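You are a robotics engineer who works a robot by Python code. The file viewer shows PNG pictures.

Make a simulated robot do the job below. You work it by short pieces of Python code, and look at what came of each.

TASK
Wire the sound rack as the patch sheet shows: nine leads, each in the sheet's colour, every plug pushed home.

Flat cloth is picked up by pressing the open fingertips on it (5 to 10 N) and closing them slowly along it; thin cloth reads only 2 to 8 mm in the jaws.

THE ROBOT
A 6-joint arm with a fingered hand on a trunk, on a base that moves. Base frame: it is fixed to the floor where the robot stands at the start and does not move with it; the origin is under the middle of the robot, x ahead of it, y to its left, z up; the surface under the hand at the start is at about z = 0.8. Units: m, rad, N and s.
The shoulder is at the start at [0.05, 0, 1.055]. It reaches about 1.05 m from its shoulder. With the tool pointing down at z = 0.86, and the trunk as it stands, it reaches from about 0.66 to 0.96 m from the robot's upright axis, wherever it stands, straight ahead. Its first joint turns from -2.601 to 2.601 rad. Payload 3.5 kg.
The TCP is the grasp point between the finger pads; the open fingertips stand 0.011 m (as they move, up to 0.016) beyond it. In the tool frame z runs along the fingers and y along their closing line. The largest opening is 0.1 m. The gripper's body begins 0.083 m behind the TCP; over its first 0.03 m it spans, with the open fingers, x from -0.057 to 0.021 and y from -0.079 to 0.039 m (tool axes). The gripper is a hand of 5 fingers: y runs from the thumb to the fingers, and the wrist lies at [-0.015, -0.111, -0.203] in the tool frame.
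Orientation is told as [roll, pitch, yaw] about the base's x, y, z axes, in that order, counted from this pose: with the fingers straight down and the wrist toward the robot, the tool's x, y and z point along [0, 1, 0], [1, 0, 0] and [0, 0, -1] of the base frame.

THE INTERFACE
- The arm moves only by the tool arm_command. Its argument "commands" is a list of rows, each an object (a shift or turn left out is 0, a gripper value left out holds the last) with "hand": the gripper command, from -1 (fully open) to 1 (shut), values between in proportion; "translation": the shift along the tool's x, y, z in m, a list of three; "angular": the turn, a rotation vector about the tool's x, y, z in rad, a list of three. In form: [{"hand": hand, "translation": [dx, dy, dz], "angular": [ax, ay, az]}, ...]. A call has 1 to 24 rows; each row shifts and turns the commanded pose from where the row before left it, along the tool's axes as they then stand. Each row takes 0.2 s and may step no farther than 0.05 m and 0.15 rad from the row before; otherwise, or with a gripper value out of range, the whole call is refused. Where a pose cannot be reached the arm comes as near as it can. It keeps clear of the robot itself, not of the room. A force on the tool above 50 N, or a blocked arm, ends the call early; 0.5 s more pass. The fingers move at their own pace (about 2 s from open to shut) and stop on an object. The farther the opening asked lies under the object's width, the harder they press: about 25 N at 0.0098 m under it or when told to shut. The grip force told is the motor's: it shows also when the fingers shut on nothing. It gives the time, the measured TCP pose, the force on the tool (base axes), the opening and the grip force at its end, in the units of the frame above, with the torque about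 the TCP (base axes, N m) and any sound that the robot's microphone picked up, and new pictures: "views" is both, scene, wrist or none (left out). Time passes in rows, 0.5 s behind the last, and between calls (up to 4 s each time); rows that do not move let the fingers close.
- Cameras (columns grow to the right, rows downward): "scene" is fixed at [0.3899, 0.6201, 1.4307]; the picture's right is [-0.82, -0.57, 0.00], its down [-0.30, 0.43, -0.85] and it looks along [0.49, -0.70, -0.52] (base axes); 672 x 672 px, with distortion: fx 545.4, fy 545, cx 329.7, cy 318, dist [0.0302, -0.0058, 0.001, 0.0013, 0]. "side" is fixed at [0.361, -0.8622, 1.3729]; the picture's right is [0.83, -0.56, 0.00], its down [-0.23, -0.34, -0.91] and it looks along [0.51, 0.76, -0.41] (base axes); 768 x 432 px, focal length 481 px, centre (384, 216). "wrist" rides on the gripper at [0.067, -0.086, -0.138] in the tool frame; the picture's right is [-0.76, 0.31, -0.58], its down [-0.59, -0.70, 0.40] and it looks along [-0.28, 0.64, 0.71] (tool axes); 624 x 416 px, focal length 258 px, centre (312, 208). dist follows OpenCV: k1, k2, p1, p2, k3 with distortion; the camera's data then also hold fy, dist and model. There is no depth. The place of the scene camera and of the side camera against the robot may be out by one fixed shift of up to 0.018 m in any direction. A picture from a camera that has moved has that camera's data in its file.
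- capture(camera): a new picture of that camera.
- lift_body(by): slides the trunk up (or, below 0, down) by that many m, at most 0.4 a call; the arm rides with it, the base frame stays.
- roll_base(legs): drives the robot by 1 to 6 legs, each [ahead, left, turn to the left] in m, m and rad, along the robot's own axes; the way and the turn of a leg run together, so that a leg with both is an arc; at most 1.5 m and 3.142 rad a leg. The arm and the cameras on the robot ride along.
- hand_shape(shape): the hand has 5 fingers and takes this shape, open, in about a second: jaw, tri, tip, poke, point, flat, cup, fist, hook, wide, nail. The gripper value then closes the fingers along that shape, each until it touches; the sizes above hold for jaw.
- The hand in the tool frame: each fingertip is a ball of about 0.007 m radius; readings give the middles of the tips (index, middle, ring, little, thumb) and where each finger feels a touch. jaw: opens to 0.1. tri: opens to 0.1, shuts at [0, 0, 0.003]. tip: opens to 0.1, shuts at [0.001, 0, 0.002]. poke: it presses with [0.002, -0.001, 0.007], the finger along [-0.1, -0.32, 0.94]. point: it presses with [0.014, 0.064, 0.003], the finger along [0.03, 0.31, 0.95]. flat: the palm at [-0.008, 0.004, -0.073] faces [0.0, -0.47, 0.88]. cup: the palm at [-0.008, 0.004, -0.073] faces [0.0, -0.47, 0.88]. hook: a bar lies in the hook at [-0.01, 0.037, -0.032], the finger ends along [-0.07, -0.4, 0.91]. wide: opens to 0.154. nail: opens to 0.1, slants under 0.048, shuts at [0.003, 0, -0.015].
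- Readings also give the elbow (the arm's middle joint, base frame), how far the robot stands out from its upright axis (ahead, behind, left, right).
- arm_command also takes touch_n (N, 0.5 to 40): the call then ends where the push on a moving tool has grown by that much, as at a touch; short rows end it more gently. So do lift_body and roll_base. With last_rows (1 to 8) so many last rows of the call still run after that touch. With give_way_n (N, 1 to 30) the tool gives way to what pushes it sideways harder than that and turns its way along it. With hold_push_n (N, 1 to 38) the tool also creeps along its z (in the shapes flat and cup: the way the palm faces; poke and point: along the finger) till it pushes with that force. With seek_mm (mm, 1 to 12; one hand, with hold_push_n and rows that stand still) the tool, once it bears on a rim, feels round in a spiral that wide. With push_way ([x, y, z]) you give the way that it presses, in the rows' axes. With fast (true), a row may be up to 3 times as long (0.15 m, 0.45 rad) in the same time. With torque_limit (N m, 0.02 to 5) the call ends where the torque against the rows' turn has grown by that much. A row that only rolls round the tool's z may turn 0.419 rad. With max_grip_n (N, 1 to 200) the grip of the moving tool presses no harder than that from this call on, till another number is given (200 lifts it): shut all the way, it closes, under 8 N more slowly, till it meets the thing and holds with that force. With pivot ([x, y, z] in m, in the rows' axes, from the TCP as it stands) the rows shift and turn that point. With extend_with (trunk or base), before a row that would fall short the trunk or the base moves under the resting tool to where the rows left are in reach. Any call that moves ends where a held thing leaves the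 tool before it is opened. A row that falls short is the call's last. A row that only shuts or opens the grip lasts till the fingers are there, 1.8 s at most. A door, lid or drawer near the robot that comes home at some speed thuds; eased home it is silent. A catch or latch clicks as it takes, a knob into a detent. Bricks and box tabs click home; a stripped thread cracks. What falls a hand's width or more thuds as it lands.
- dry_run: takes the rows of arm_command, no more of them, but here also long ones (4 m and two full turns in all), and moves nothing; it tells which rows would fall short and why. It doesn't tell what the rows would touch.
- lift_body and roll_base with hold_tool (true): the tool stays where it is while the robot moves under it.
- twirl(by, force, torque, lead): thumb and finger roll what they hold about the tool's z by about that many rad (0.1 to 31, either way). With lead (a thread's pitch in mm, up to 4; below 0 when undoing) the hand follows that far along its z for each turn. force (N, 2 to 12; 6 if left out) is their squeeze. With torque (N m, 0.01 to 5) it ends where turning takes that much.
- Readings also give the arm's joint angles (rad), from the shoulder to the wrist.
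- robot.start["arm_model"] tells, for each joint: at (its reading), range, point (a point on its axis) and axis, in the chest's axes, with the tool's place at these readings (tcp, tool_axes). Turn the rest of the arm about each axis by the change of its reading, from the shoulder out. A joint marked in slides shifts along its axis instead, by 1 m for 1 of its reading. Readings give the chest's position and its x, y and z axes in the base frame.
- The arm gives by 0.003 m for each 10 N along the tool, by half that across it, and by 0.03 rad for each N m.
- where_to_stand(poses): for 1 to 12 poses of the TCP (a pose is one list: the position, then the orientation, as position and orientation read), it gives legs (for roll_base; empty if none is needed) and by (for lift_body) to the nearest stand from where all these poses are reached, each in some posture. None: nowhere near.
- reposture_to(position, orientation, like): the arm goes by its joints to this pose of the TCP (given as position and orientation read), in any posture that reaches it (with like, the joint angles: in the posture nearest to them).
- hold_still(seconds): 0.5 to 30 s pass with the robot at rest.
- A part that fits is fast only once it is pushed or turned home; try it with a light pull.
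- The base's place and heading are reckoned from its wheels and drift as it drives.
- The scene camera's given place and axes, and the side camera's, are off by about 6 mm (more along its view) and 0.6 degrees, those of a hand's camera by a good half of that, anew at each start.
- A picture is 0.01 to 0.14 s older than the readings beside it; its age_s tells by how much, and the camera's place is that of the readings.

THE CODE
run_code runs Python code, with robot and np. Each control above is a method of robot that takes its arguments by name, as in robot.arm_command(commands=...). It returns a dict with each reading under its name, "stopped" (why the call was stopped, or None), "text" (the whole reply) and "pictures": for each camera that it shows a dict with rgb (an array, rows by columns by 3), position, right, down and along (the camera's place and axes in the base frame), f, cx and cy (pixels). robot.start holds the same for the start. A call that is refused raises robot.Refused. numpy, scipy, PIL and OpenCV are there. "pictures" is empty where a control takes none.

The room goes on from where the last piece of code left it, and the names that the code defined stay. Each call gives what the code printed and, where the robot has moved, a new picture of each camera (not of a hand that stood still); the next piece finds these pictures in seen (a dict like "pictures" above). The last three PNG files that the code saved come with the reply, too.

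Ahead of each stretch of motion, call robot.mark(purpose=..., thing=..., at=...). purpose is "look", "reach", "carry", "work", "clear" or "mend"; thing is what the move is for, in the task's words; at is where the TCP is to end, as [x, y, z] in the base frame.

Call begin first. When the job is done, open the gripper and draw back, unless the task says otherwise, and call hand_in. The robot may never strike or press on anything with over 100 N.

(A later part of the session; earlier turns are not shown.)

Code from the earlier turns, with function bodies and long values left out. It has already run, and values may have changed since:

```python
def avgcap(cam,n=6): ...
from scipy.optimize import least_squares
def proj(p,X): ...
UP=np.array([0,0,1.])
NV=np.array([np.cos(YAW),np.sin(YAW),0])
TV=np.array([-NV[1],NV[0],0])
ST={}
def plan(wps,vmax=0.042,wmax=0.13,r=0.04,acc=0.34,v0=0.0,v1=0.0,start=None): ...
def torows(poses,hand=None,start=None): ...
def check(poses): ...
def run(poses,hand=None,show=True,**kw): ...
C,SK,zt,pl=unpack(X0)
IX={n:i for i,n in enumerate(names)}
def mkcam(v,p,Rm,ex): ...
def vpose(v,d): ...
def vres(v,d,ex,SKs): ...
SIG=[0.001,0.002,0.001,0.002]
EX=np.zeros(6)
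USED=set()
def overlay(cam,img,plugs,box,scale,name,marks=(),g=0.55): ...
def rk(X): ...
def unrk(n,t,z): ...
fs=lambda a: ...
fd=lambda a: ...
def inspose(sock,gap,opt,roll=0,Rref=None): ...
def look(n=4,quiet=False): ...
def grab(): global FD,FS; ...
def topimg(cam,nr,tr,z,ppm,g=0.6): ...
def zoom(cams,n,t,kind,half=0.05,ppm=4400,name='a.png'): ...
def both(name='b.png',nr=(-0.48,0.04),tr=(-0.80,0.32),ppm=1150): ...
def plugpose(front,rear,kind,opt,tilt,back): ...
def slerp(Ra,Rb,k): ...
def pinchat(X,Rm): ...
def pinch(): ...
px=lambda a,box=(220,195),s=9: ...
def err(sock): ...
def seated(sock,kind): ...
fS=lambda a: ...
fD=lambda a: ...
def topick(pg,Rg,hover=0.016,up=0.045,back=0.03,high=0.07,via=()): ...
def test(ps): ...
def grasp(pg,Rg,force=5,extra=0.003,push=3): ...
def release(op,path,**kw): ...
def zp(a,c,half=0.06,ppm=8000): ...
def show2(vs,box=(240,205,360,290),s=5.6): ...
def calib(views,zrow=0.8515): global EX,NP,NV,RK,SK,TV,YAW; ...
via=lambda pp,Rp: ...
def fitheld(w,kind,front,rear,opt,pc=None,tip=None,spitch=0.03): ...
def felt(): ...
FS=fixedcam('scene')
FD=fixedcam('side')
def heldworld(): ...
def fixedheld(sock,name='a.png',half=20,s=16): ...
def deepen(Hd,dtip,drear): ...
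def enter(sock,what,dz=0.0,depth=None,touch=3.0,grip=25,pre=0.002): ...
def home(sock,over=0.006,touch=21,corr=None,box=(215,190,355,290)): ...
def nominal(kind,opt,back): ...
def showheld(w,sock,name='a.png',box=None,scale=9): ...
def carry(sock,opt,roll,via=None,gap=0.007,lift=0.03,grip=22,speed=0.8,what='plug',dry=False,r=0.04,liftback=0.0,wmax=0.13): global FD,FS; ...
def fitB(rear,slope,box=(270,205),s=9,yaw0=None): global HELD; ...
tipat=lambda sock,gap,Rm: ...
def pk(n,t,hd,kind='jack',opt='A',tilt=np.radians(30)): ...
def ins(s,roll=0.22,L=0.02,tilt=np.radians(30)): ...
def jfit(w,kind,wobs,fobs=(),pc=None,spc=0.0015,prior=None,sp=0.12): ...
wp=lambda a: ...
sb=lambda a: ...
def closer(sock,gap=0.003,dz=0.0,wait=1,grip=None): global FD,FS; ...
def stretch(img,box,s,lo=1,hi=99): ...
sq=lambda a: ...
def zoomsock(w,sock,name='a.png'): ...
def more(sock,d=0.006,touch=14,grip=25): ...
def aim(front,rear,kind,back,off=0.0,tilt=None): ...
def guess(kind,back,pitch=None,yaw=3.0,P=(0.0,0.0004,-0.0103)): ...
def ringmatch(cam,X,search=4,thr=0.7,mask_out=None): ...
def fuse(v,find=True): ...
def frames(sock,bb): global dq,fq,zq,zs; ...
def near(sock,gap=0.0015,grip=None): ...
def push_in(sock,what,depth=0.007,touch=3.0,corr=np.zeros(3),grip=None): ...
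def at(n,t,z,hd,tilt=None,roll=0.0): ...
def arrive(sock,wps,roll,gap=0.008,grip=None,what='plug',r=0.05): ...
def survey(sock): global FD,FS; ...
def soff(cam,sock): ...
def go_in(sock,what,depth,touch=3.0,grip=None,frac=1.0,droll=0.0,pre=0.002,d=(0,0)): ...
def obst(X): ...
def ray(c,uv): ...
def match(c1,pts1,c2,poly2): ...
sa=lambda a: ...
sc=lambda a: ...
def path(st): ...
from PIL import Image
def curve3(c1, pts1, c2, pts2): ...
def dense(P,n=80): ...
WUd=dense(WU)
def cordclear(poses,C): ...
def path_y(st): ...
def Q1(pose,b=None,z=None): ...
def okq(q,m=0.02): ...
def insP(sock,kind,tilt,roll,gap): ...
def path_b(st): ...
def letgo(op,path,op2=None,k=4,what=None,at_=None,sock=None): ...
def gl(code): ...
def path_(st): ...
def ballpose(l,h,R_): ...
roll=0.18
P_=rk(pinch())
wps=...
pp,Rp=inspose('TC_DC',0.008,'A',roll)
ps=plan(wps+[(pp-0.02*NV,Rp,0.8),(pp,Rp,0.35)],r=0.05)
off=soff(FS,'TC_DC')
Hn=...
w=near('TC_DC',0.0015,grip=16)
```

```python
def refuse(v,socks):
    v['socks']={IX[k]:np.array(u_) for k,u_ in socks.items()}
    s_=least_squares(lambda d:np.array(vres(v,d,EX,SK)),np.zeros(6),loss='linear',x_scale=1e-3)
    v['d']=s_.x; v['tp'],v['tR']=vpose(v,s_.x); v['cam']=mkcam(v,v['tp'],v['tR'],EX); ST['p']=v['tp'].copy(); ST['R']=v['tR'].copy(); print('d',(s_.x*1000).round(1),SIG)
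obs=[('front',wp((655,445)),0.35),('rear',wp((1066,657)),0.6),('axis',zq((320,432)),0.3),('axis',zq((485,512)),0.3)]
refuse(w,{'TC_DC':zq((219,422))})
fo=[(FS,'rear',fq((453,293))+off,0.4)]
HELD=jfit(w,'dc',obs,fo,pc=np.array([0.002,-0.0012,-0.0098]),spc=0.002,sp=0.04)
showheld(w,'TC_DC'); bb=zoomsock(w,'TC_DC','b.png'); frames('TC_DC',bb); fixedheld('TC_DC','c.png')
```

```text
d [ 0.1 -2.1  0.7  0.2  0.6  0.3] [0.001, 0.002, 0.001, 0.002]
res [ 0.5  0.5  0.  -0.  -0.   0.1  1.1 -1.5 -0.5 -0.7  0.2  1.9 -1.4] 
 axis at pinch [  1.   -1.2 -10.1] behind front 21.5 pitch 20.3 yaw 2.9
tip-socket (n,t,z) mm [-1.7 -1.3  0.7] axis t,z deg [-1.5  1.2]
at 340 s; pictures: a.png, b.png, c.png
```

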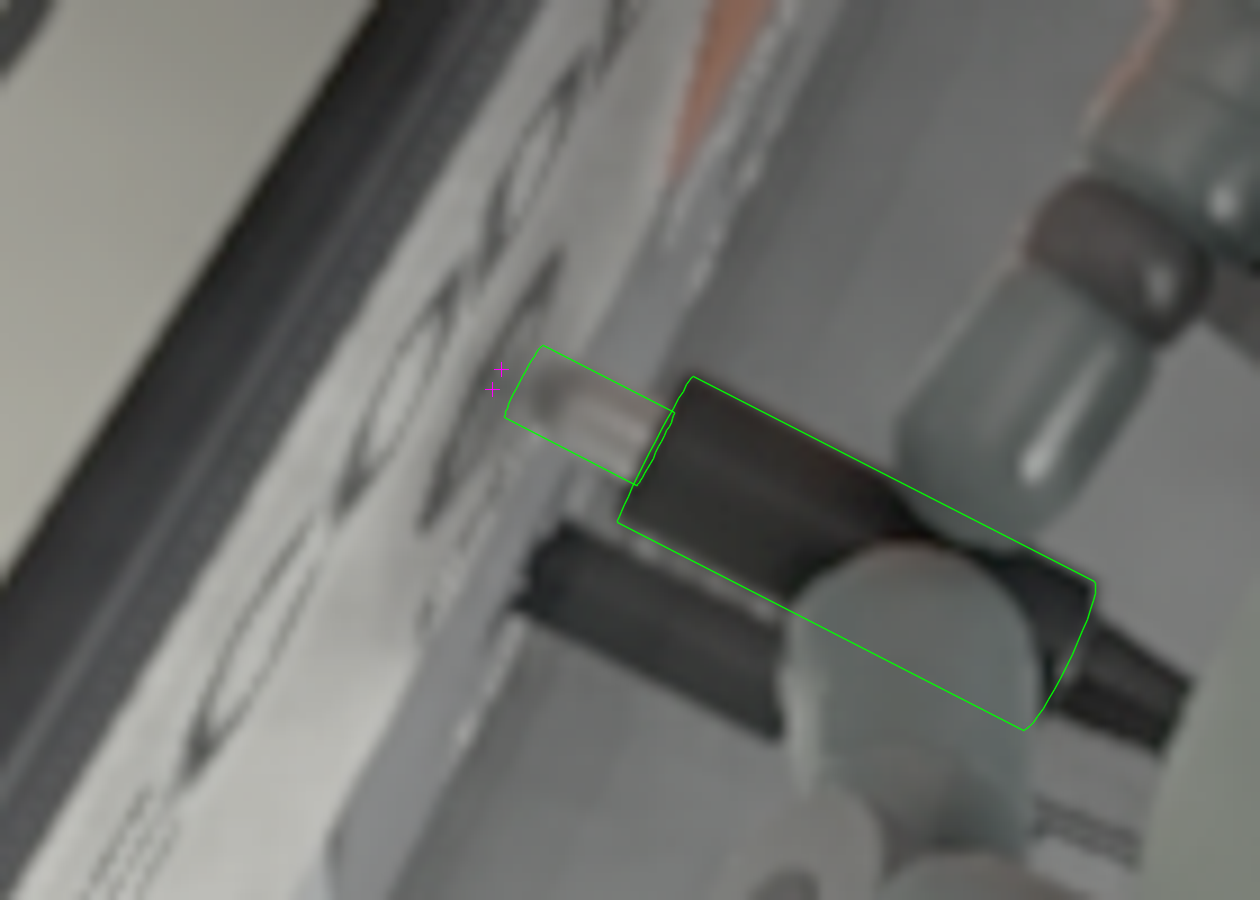

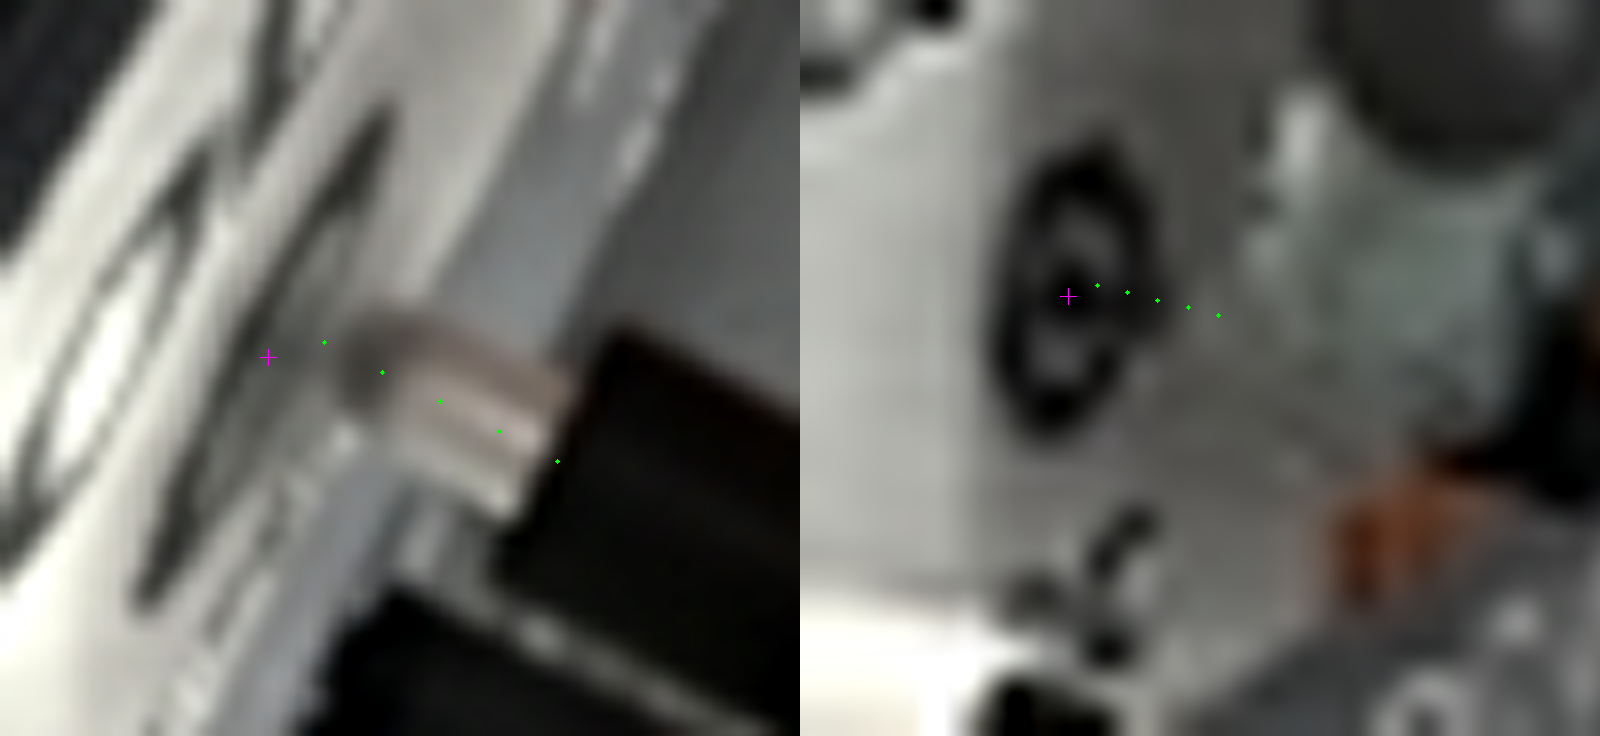

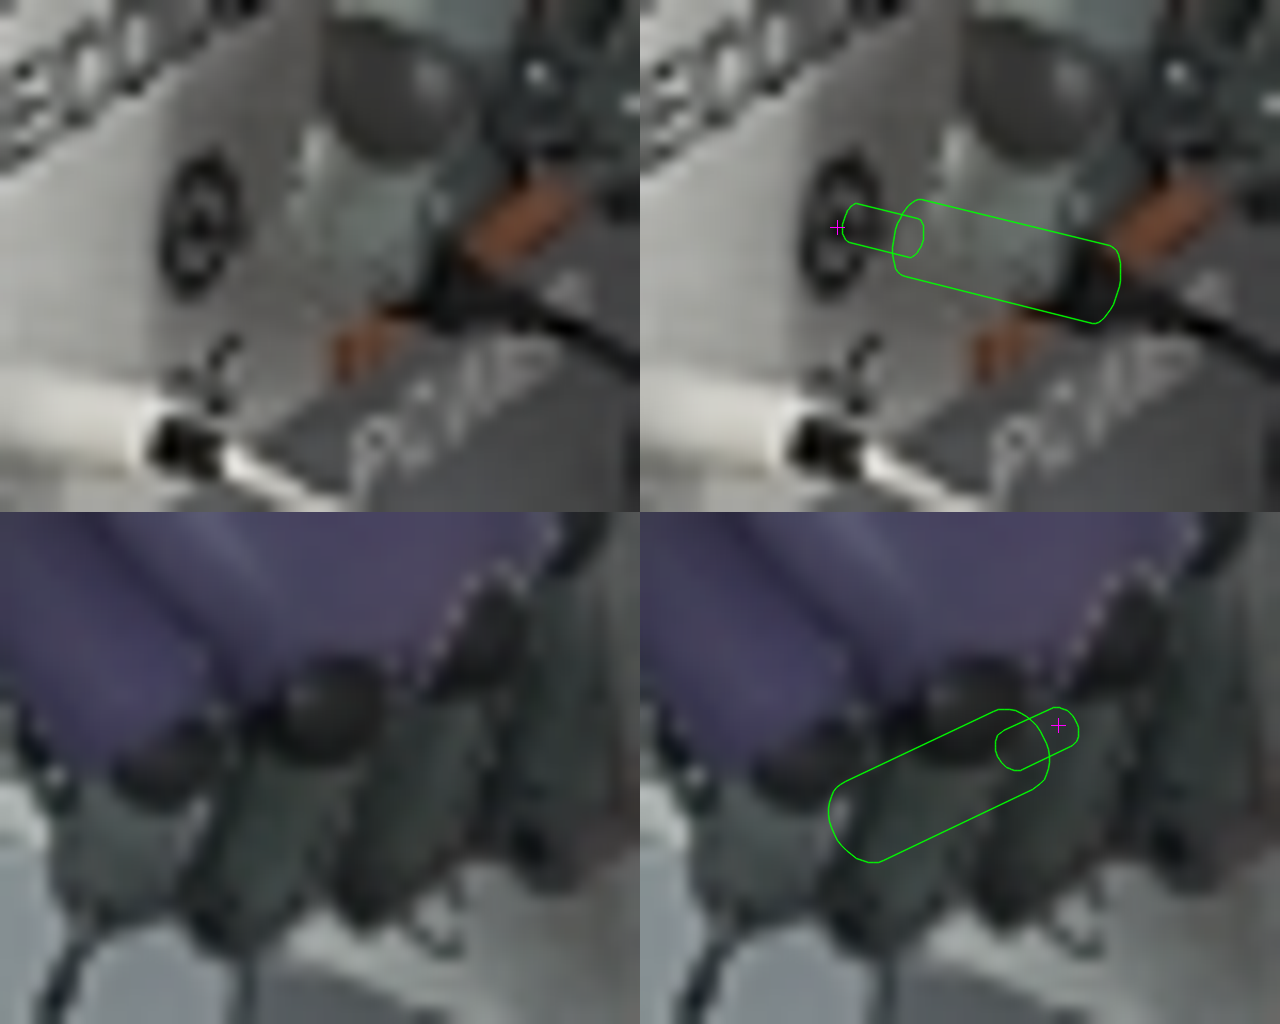

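```python
p_=ST['p'].copy(); R_=ST['R'].copy(); cr=0.0013*TV-0.0005*UP
robot.mark(purpose="work",thing="second black lead's other plug",at=[float(x) for x in p_+0.012*NV])
ps=[(p_+cr+s*NV,R_) for s in (0.0,0.0022,0.0045,0.007)]
r=run(ps,1.0,touch_n=3.0); pr=ST['p'].copy(); w=look(8); e=err('TC_DC'); print('entered',(e*1000).round(1),felt()); showheld(w,'TC_DC'); FS['rgb']=avgcap('scene',8)['rgb']; bb=zoomsock(w,'TC_DC','b.png')
if e[0]>0.0025:
    w,r=home('TC_DC',over=0.008,touch=20); print(USED)
```

```text
time: 341.8 | position: [1.0728, -0.2747, 0.9287] | orientation: [0.386, 0.183, -1.421] | contact_force: [0.5, 0.8, 0.7] | wrist_torque: [0.0, -0.05, 0.02] | opening: 0.0007 | finger_force: 16.4 | fingertips: [[0.0046, 0.007, -0.0154], [-0.0073, -0.0168, -0.0487], [-0.0224, -0.0191, -0.0552], [-0.032, -0.0166, -0.063], [0.0041, -0.0115, -0.015]] | touch: [[0.0016, 0.0048, -0.0114], -, -, -, [0.0024, -0.0062, -0.0091]] | joint angles: [-0.016, 1.538, 0.0, 0.265, -0.463, -1.169, 1.696] | joints allow a turn about the tool's z of: [0.698, -2.967] | stopped in row 4: the force on the tool changed by as much as was asked; the commanded pose now lies on the row's line, as far along as the tool got
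   off target mm [-3.2  1.7 -0.7] rad [-0.    -0.002  0.001]
look: socks ['HS_DC'] d [-0.9 -0.2  1.4 -1.5 -0.2 -0.5] res [0.04]
entered [1.4 2.1 1. ] [ 0.002  -0.0007 -0.0103]
tip-socket (n,t,z) mm [1.4 2.1 1. ] axis t,z deg [-1.5  1.3]
at 342 s; pictures: scene, wrist, side, a.png, b.png
```

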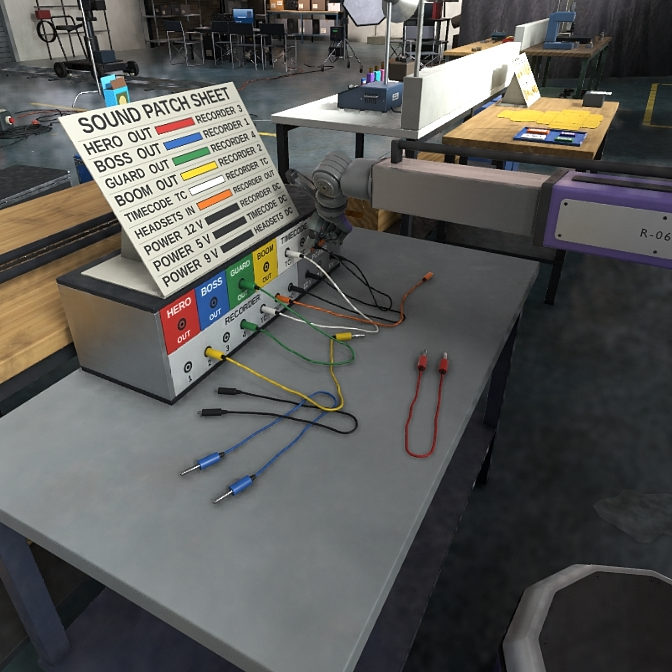

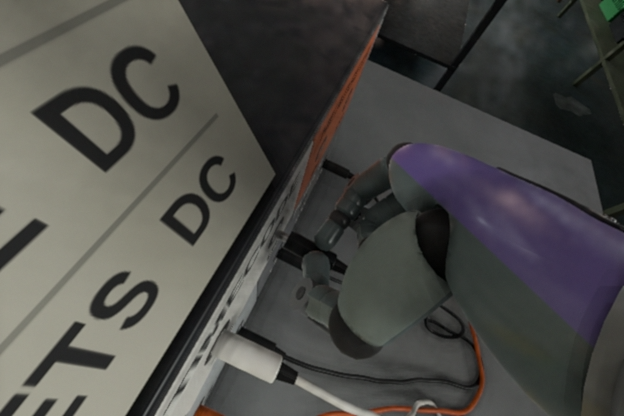

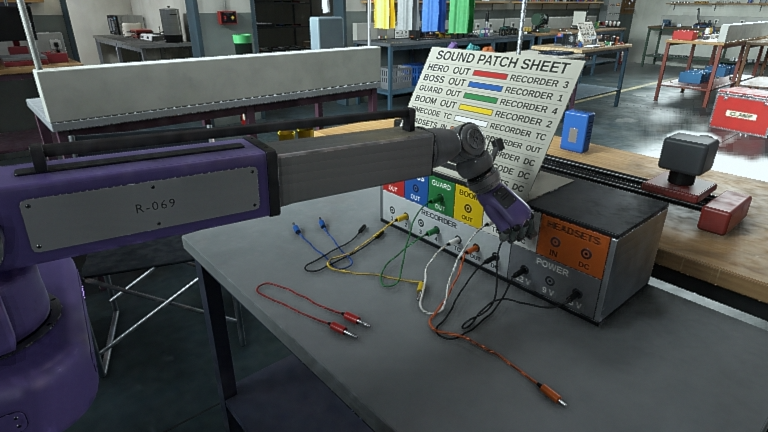

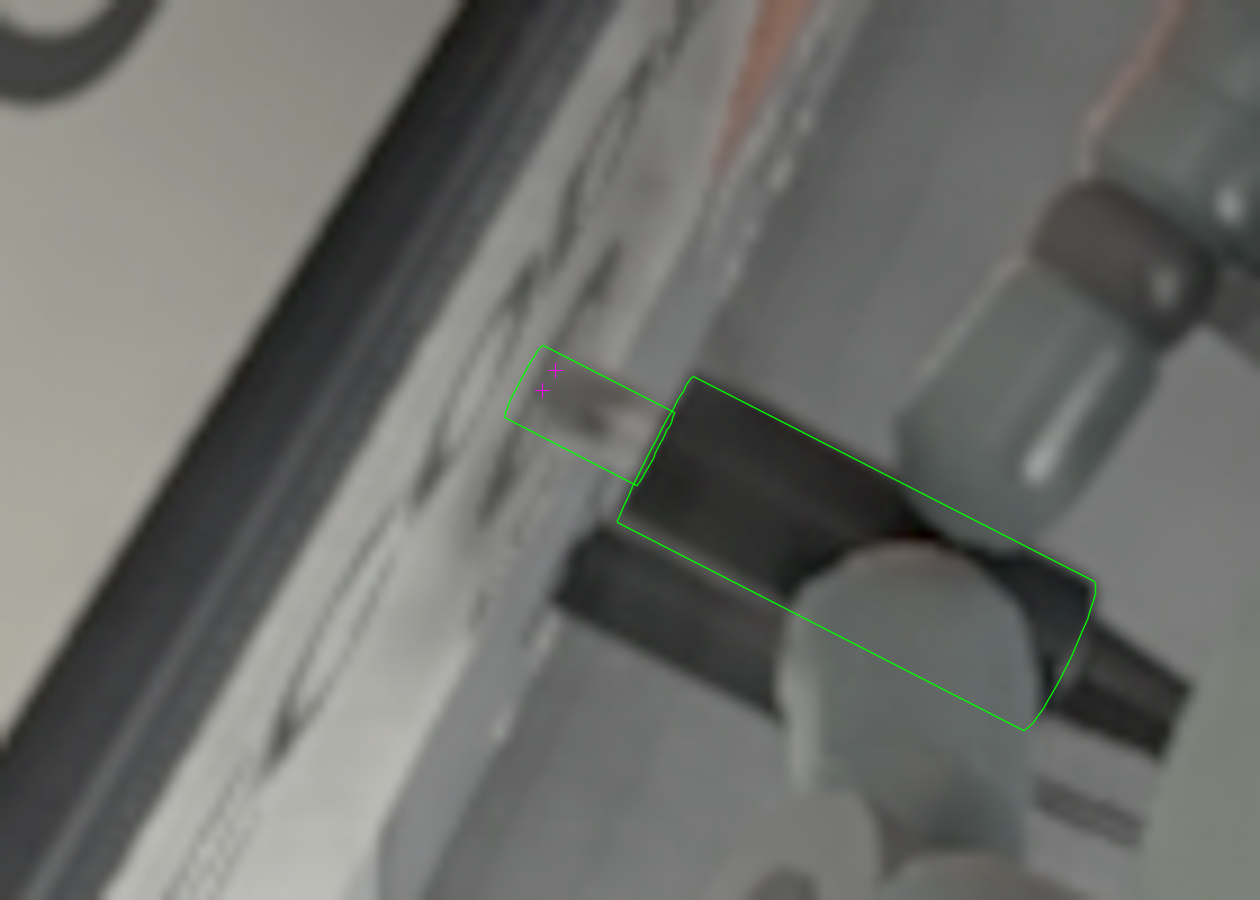

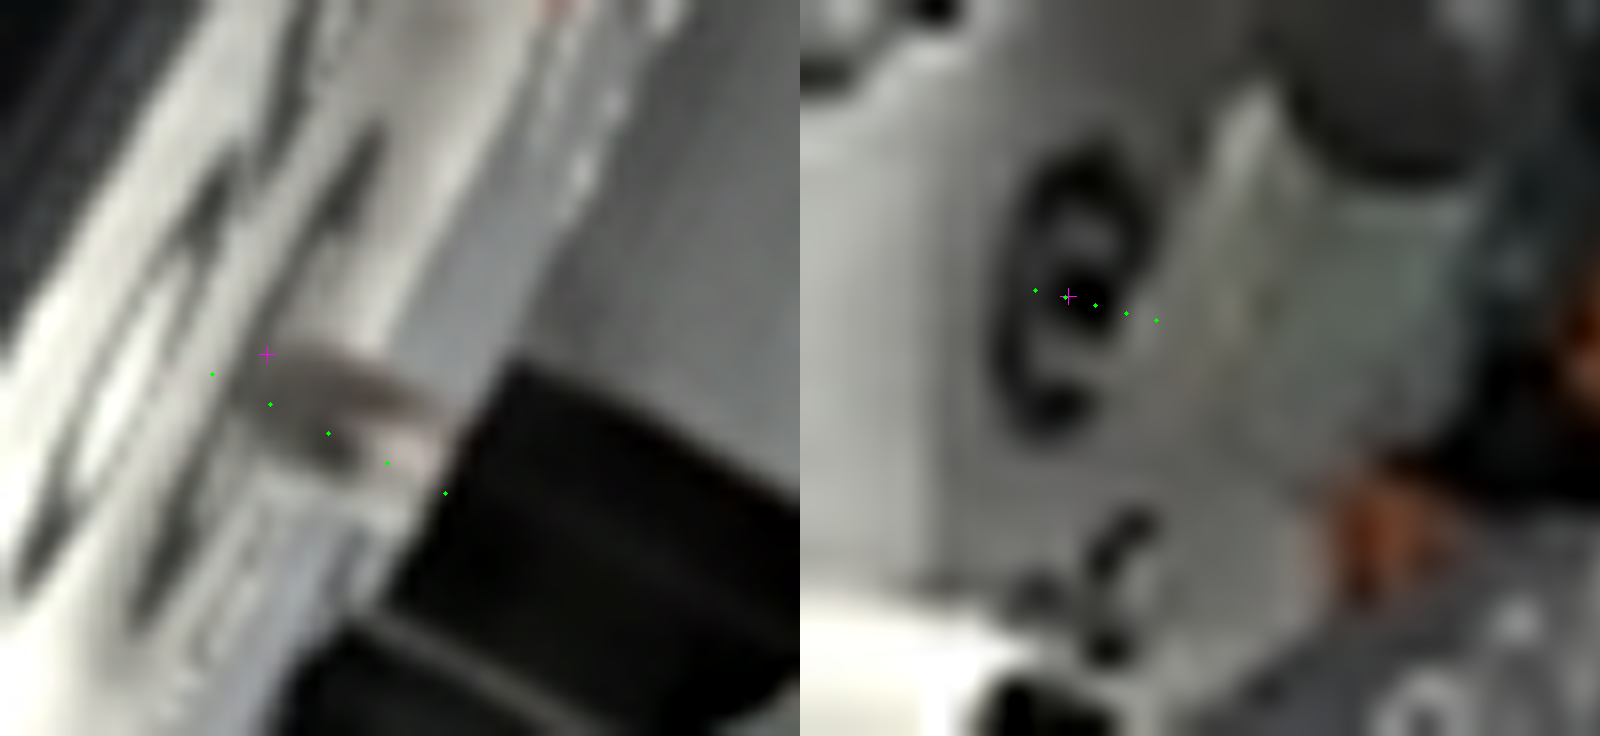

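```python
p_=ST['p'].copy(); R_=ST['R'].copy(); cr=-0.001*TV
ps=[(p_+cr+s*NV,R_) for s in (-0.0004,0.0015,0.0033,0.005)]
r=run(ps,1.0,touch_n=3.0); w=look(12); e=err('TC_DC'); print('entered',(e*1000).round(1),felt()); showheld(w,'TC_DC'); FS['rgb']=avgcap('scene',12)['rgb']; bb=zoomsock(w,'TC_DC','b.png')
```

```text
time: 342.9 | position: [1.0732, -0.2752, 0.9289] | orientation: [0.386, 0.183, -1.421] | contact_force: [0.5, 1.6, -0.4] | wrist_torque: [0.02, 0.01, 0.01] | opening: 0.0008 | finger_force: 15.9 | fingertips: [[0.0046, 0.007, -0.0154], [-0.0073, -0.0168, -0.0487], [-0.0224, -0.0191, -0.0552], [-0.032, -0.0166, -0.063], [0.0041, -0.0115, -0.015]] | touch: [[0.0019, 0.0039, -0.0104], -, -, -, [0.0024, -0.0061, -0.0092]] | joint angles: [-0.014, 1.538, 0.0, 0.265, -0.463, -1.169, 1.695] | joints allow a turn about the tool's z of: [0.698, -2.793] | stopped in row 3: the force on the tool changed by as much as was asked; the commanded pose now lies on the row's line, as far along as the tool got
   off target mm [-3.8  0.1 -1.2] rad [0.002 0.    0.001]
look: socks [] d [-0.5  0.6  0.3 -1.1  0.  -0.1] res []
entered [2.2 2.3 0.1] [ 0.0022 -0.0011 -0.0098]
tip-socket (n,t,z) mm [2.2 2.3 0.1] axis t,z deg [-1.5  1.3]
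at 343 s; pictures: scene, wrist, side, a.png, b.png
```

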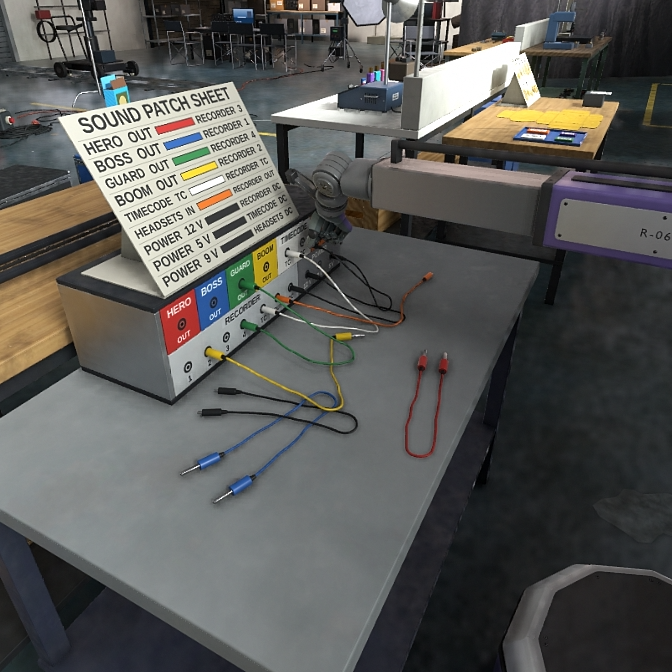

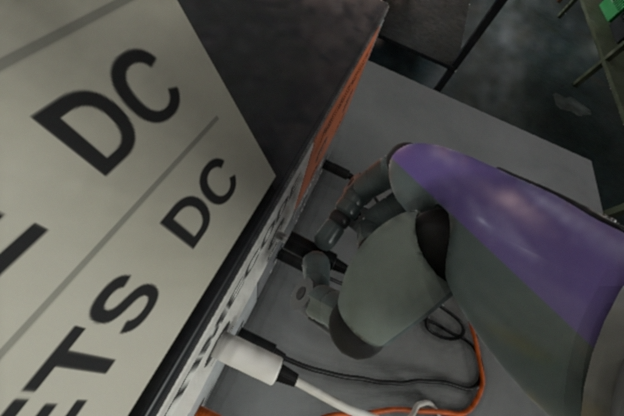

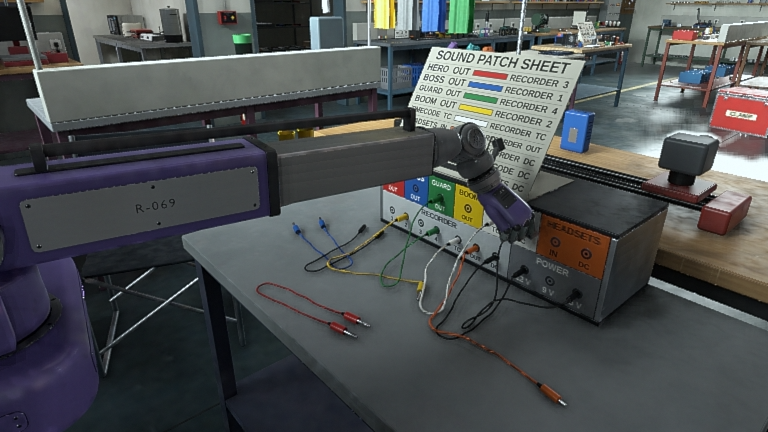

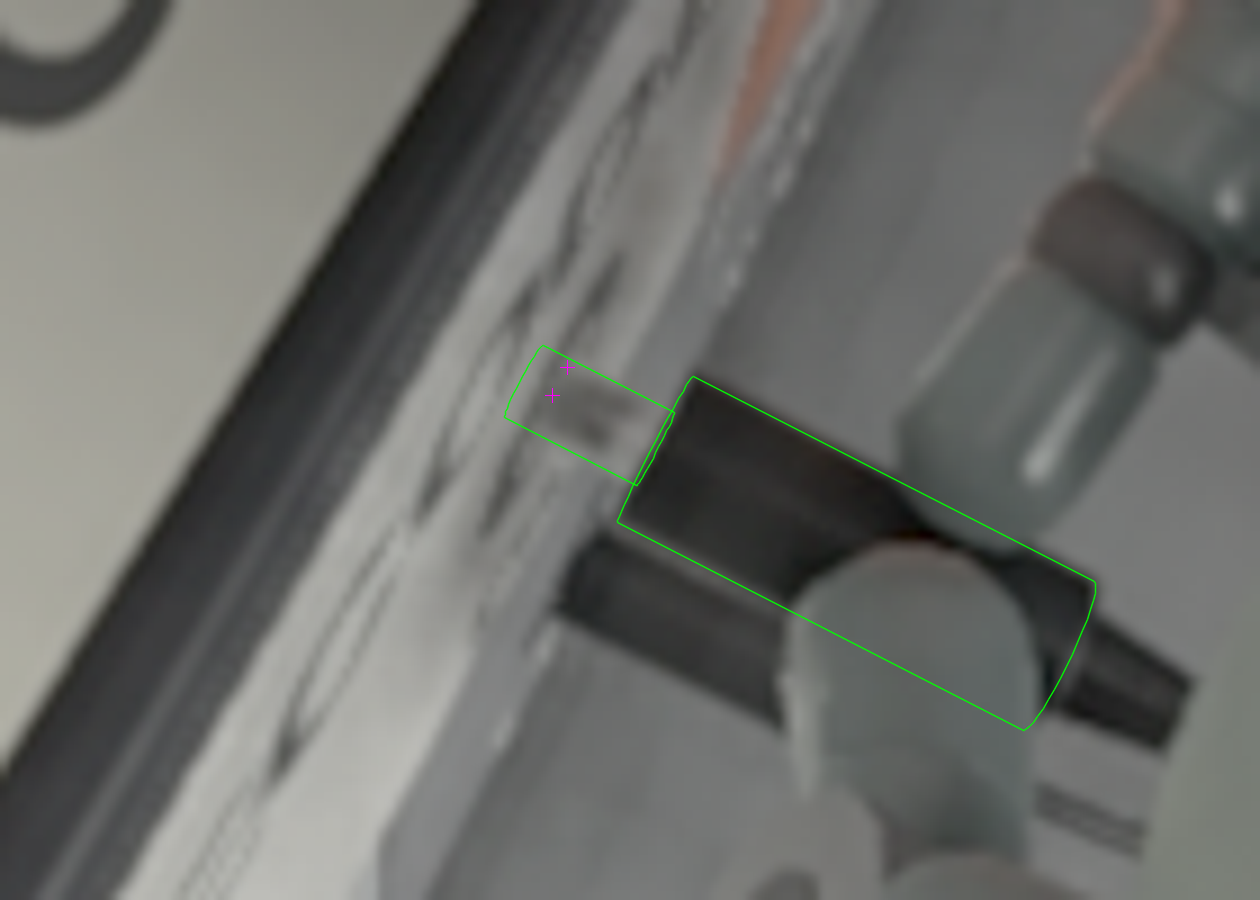

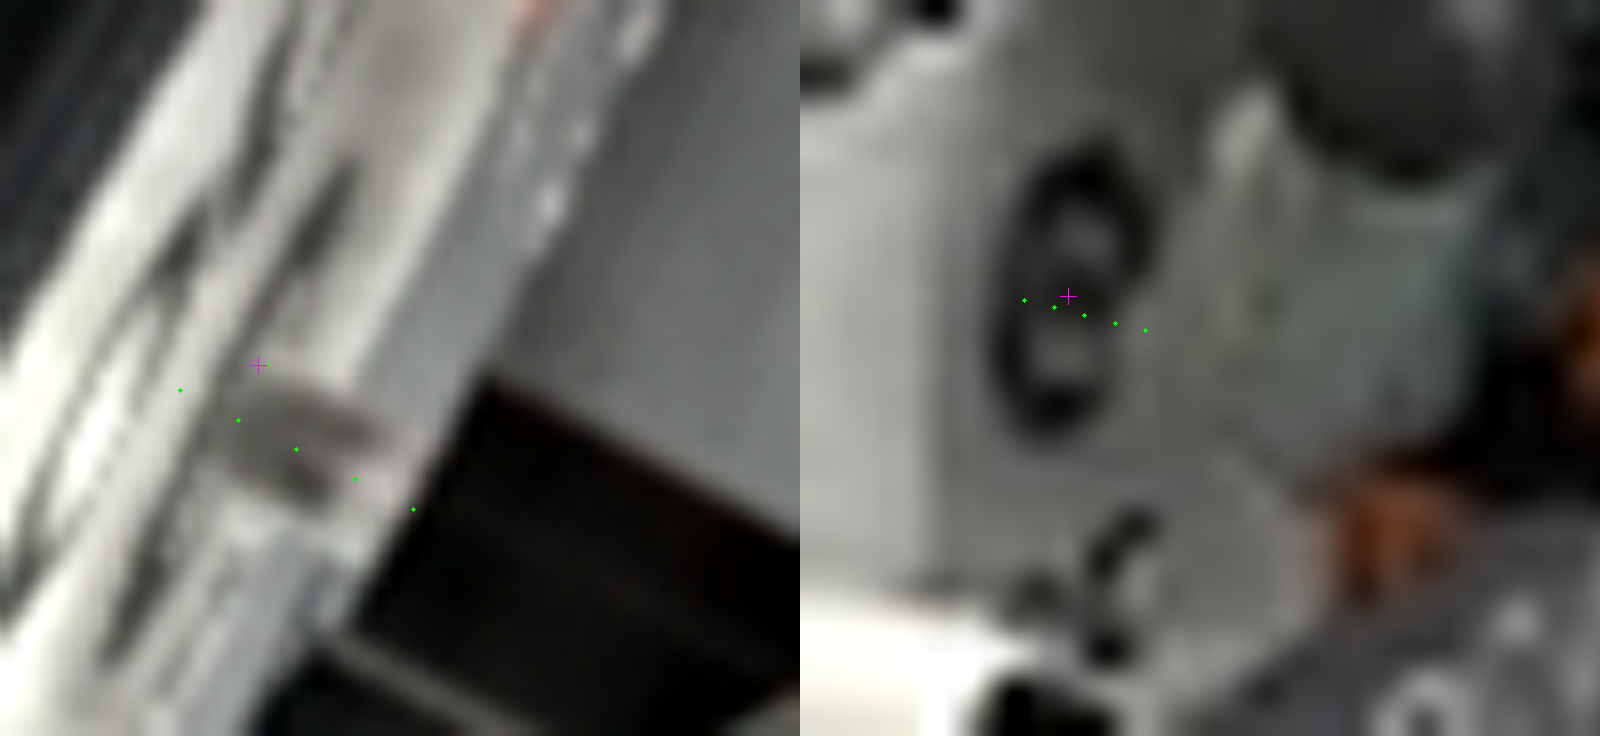

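```python
p_=ST['p'].copy(); R_=ST['R'].copy(); cr=0.0002*TV
r=run([(p_+cr+s*NV,R_) for s in (0.003,0.007,0.011,0.0145)],1.0,touch_n=19,max_grip_n=21)
if 'snap' in r['text']: USED.add('TC_DC')
w=look(8); print('tip',(err('TC_DC')*1000).round(1),felt(),USED); overlay(w['cam'],w['rgb'],[seated('TC_DC','dc')],(245,200,375,290),8,'a.png');
```

```text
time: 344.3 | position: [1.0828, -0.2753, 0.9303] | orientation: [0.388, 0.183, -1.424] | contact_force: [-11.8, -1.4, 1.8] | wrist_torque: [0.02, -0.11, -0.04] | opening: 0.0009 | finger_force: 21.2 | fingertips: [[0.0037, 0.0079, -0.0139], [-0.0073, -0.0168, -0.0487], [-0.0224, -0.0191, -0.0552], [-0.032, -0.0166, -0.063], [0.0016, -0.0107, -0.0154]] | touch: [[-0.0005, 0.0061, -0.009], -, -, -, [-0.0014, -0.0051, -0.0087]] | joint angles: [-0.014, 1.538, 0.0, 0.278, -0.464, -1.173, 1.696] | joints allow a turn about the tool's z of: [0.524, -2.793]
   off target mm [-4.3 -2.7  1.1] rad [ 0.001 -0.002 -0.003]
look: socks [] d [-0.7 -0.1  0.8 -1.5  0.9 -0. ] res []
tip [11.4  0.3  2. ] [-0.0009  0.0005 -0.0089] {'R2', 'R_OUT', 'R4', 'GUARD', 'R_DC', 'P5', 'R_TC', 'TC_TC', 'P12'}
at 345 s; pictures: scene, wrist, side, a.png
```

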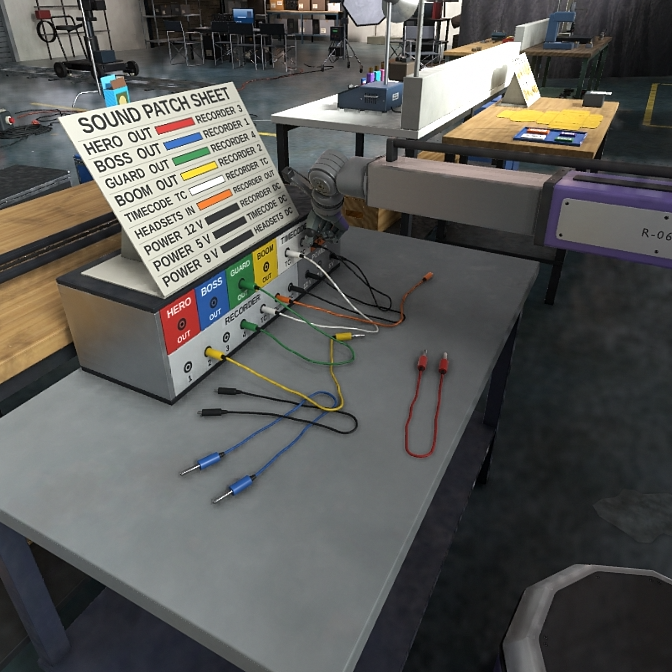

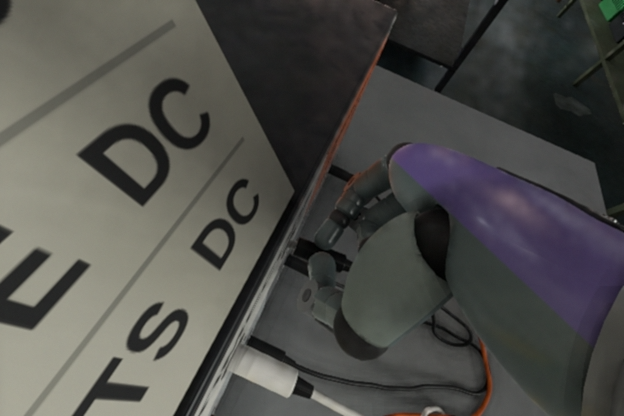

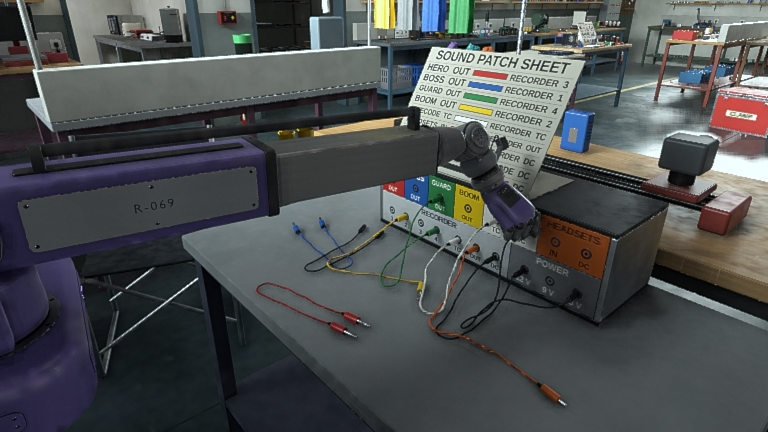

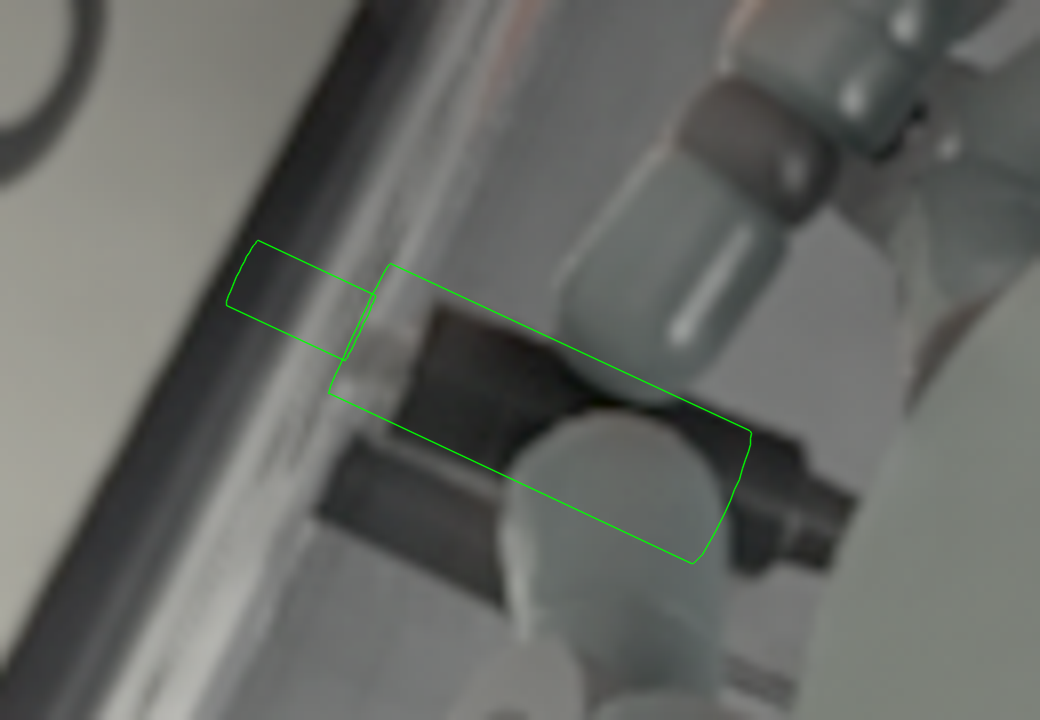

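```python
p_=ST['p'].copy(); R_=ST['R'].copy(); cr=0.0006*TV-0.0004*UP
check([(p_+0.008*NV,R_)])
r=run([(p_+cr+s*NV,R_) for s in (0.001,0.004,0.007)],1.0,touch_n=12,max_grip_n=27)
if 'snap' in r['text']: USED.add('TC_DC')
w=look(8); print('tip',(err('TC_DC')*1000).round(1),felt(),USED); overlay(w['cam'],w['rgb'],[seated('TC_DC','dc')],(245,200,375,290),8,'a.png');
```

```text
1 rows; clear {'rack': (0.008, 'idxdip'), 'sheet': (0.027, 'thumbbase'), 'table': (0.138, 'idxdip'), 'plugs': (0.014, 'thumbip')} slide 0.287..0.287 q5 -1.17..-1.17 |q4| 0.46 |q6| 1.69 dq 0.00
time: 345.7 | position: [1.0868, -0.2744, 0.931] | orientation: [0.388, 0.183, -1.424] | contact_force: [-15.9, -1.0, 2.0] | wrist_torque: [0.05, -0.14, -0.04] | opening: 0.0012 | finger_force: 25.0 | fingertips: [[0.0037, 0.0079, -0.0139], [-0.0073, -0.0168, -0.0487], [-0.0224, -0.0191, -0.0552], [-0.032, -0.0166, -0.063], [-0.0011, -0.0098, -0.0147]] | touch: [[-0.0009, 0.0065, -0.0081], -, -, -, [-0.0021, -0.0055, -0.0084]] | joint angles: [-0.016, 1.539, 0.0, 0.283, -0.464, -1.175, 1.698] | joints allow a turn about the tool's z of: [0.349, -2.618]
   off target mm [-2.1 -0.5  0.3] rad [ 0.002 -0.001  0.   ]
look: socks [] d [ 0.4  0.1 -0.7 -1.5  1.  -0.8] res []
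tip [16.6  0.8  1.2] [-0.0015  0.0005 -0.0083] {'R2', 'R_OUT', 'R4', 'GUARD', 'R_DC', 'P5', 'R_TC', 'TC_TC', 'P12'}
at 346 s; pictures: scene, wrist, side, a.png
```

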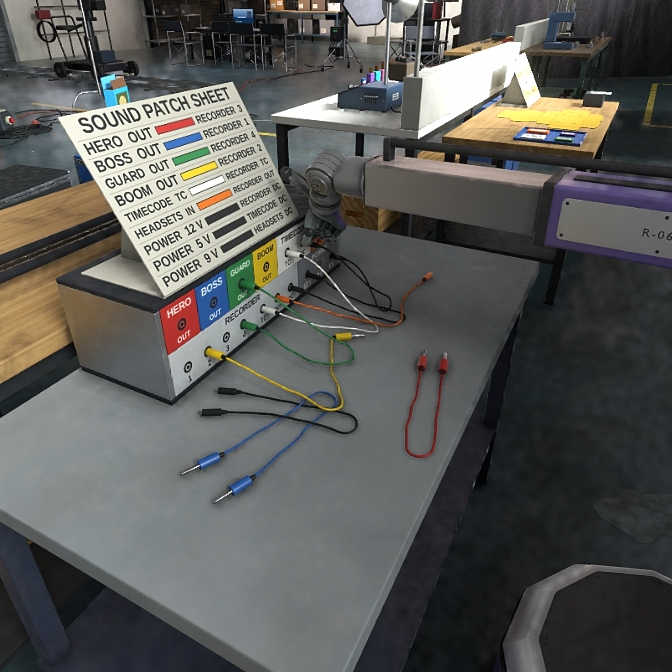

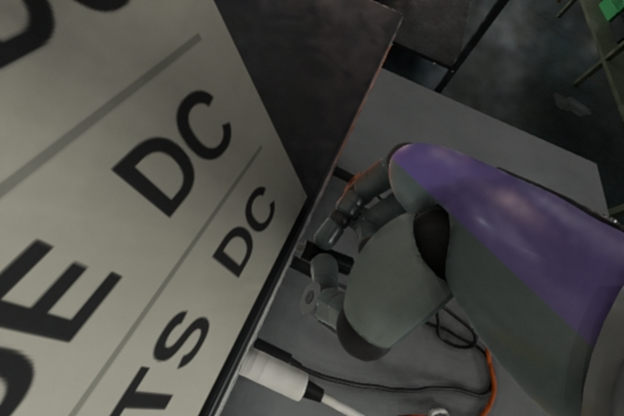

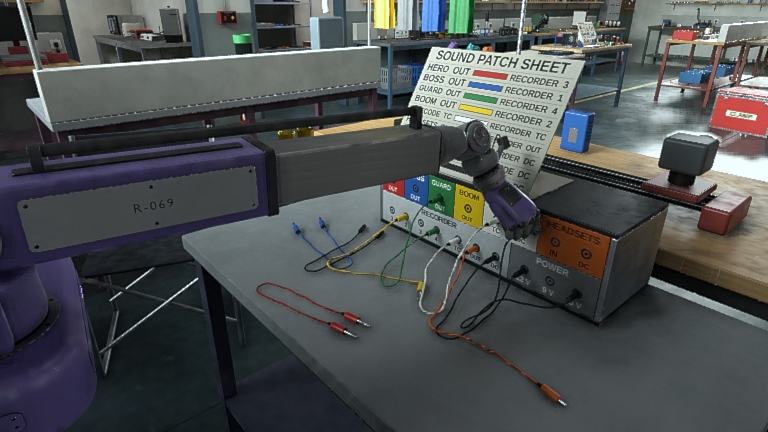

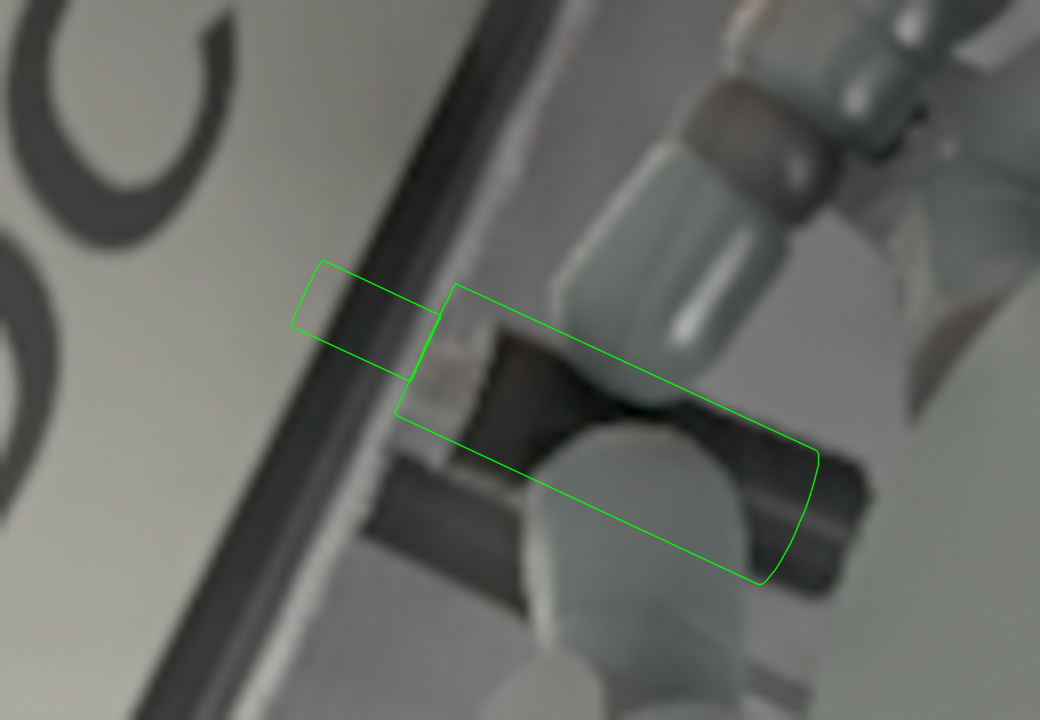

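```python
FS['rgb']=avgcap('scene',24)['rgb']; FD['rgb']=avgcap('side',24)['rgb']
def seatview(sock,kind,out=0.0,name='c.png'):
    t_,a_,k_=seated(sock,kind); rows=[]
    for c in (FS,FD):
        u,v=proj(c,SK[IX[sock]]-0.03*NV)[0].round().astype(int); box=(u-24,v-18,u+24,v+18)
        rows.append(np.hstack([overlay(c,c['rgb'],m,box,16,None) for m in ([],[(t_-out*NV,a_,k_)])]))
    Image.fromarray(np.vstack(rows)).save(name)
seatview('TC_DC','dc',0.005)
```

```text
at 346 s; pictures: c.png
```

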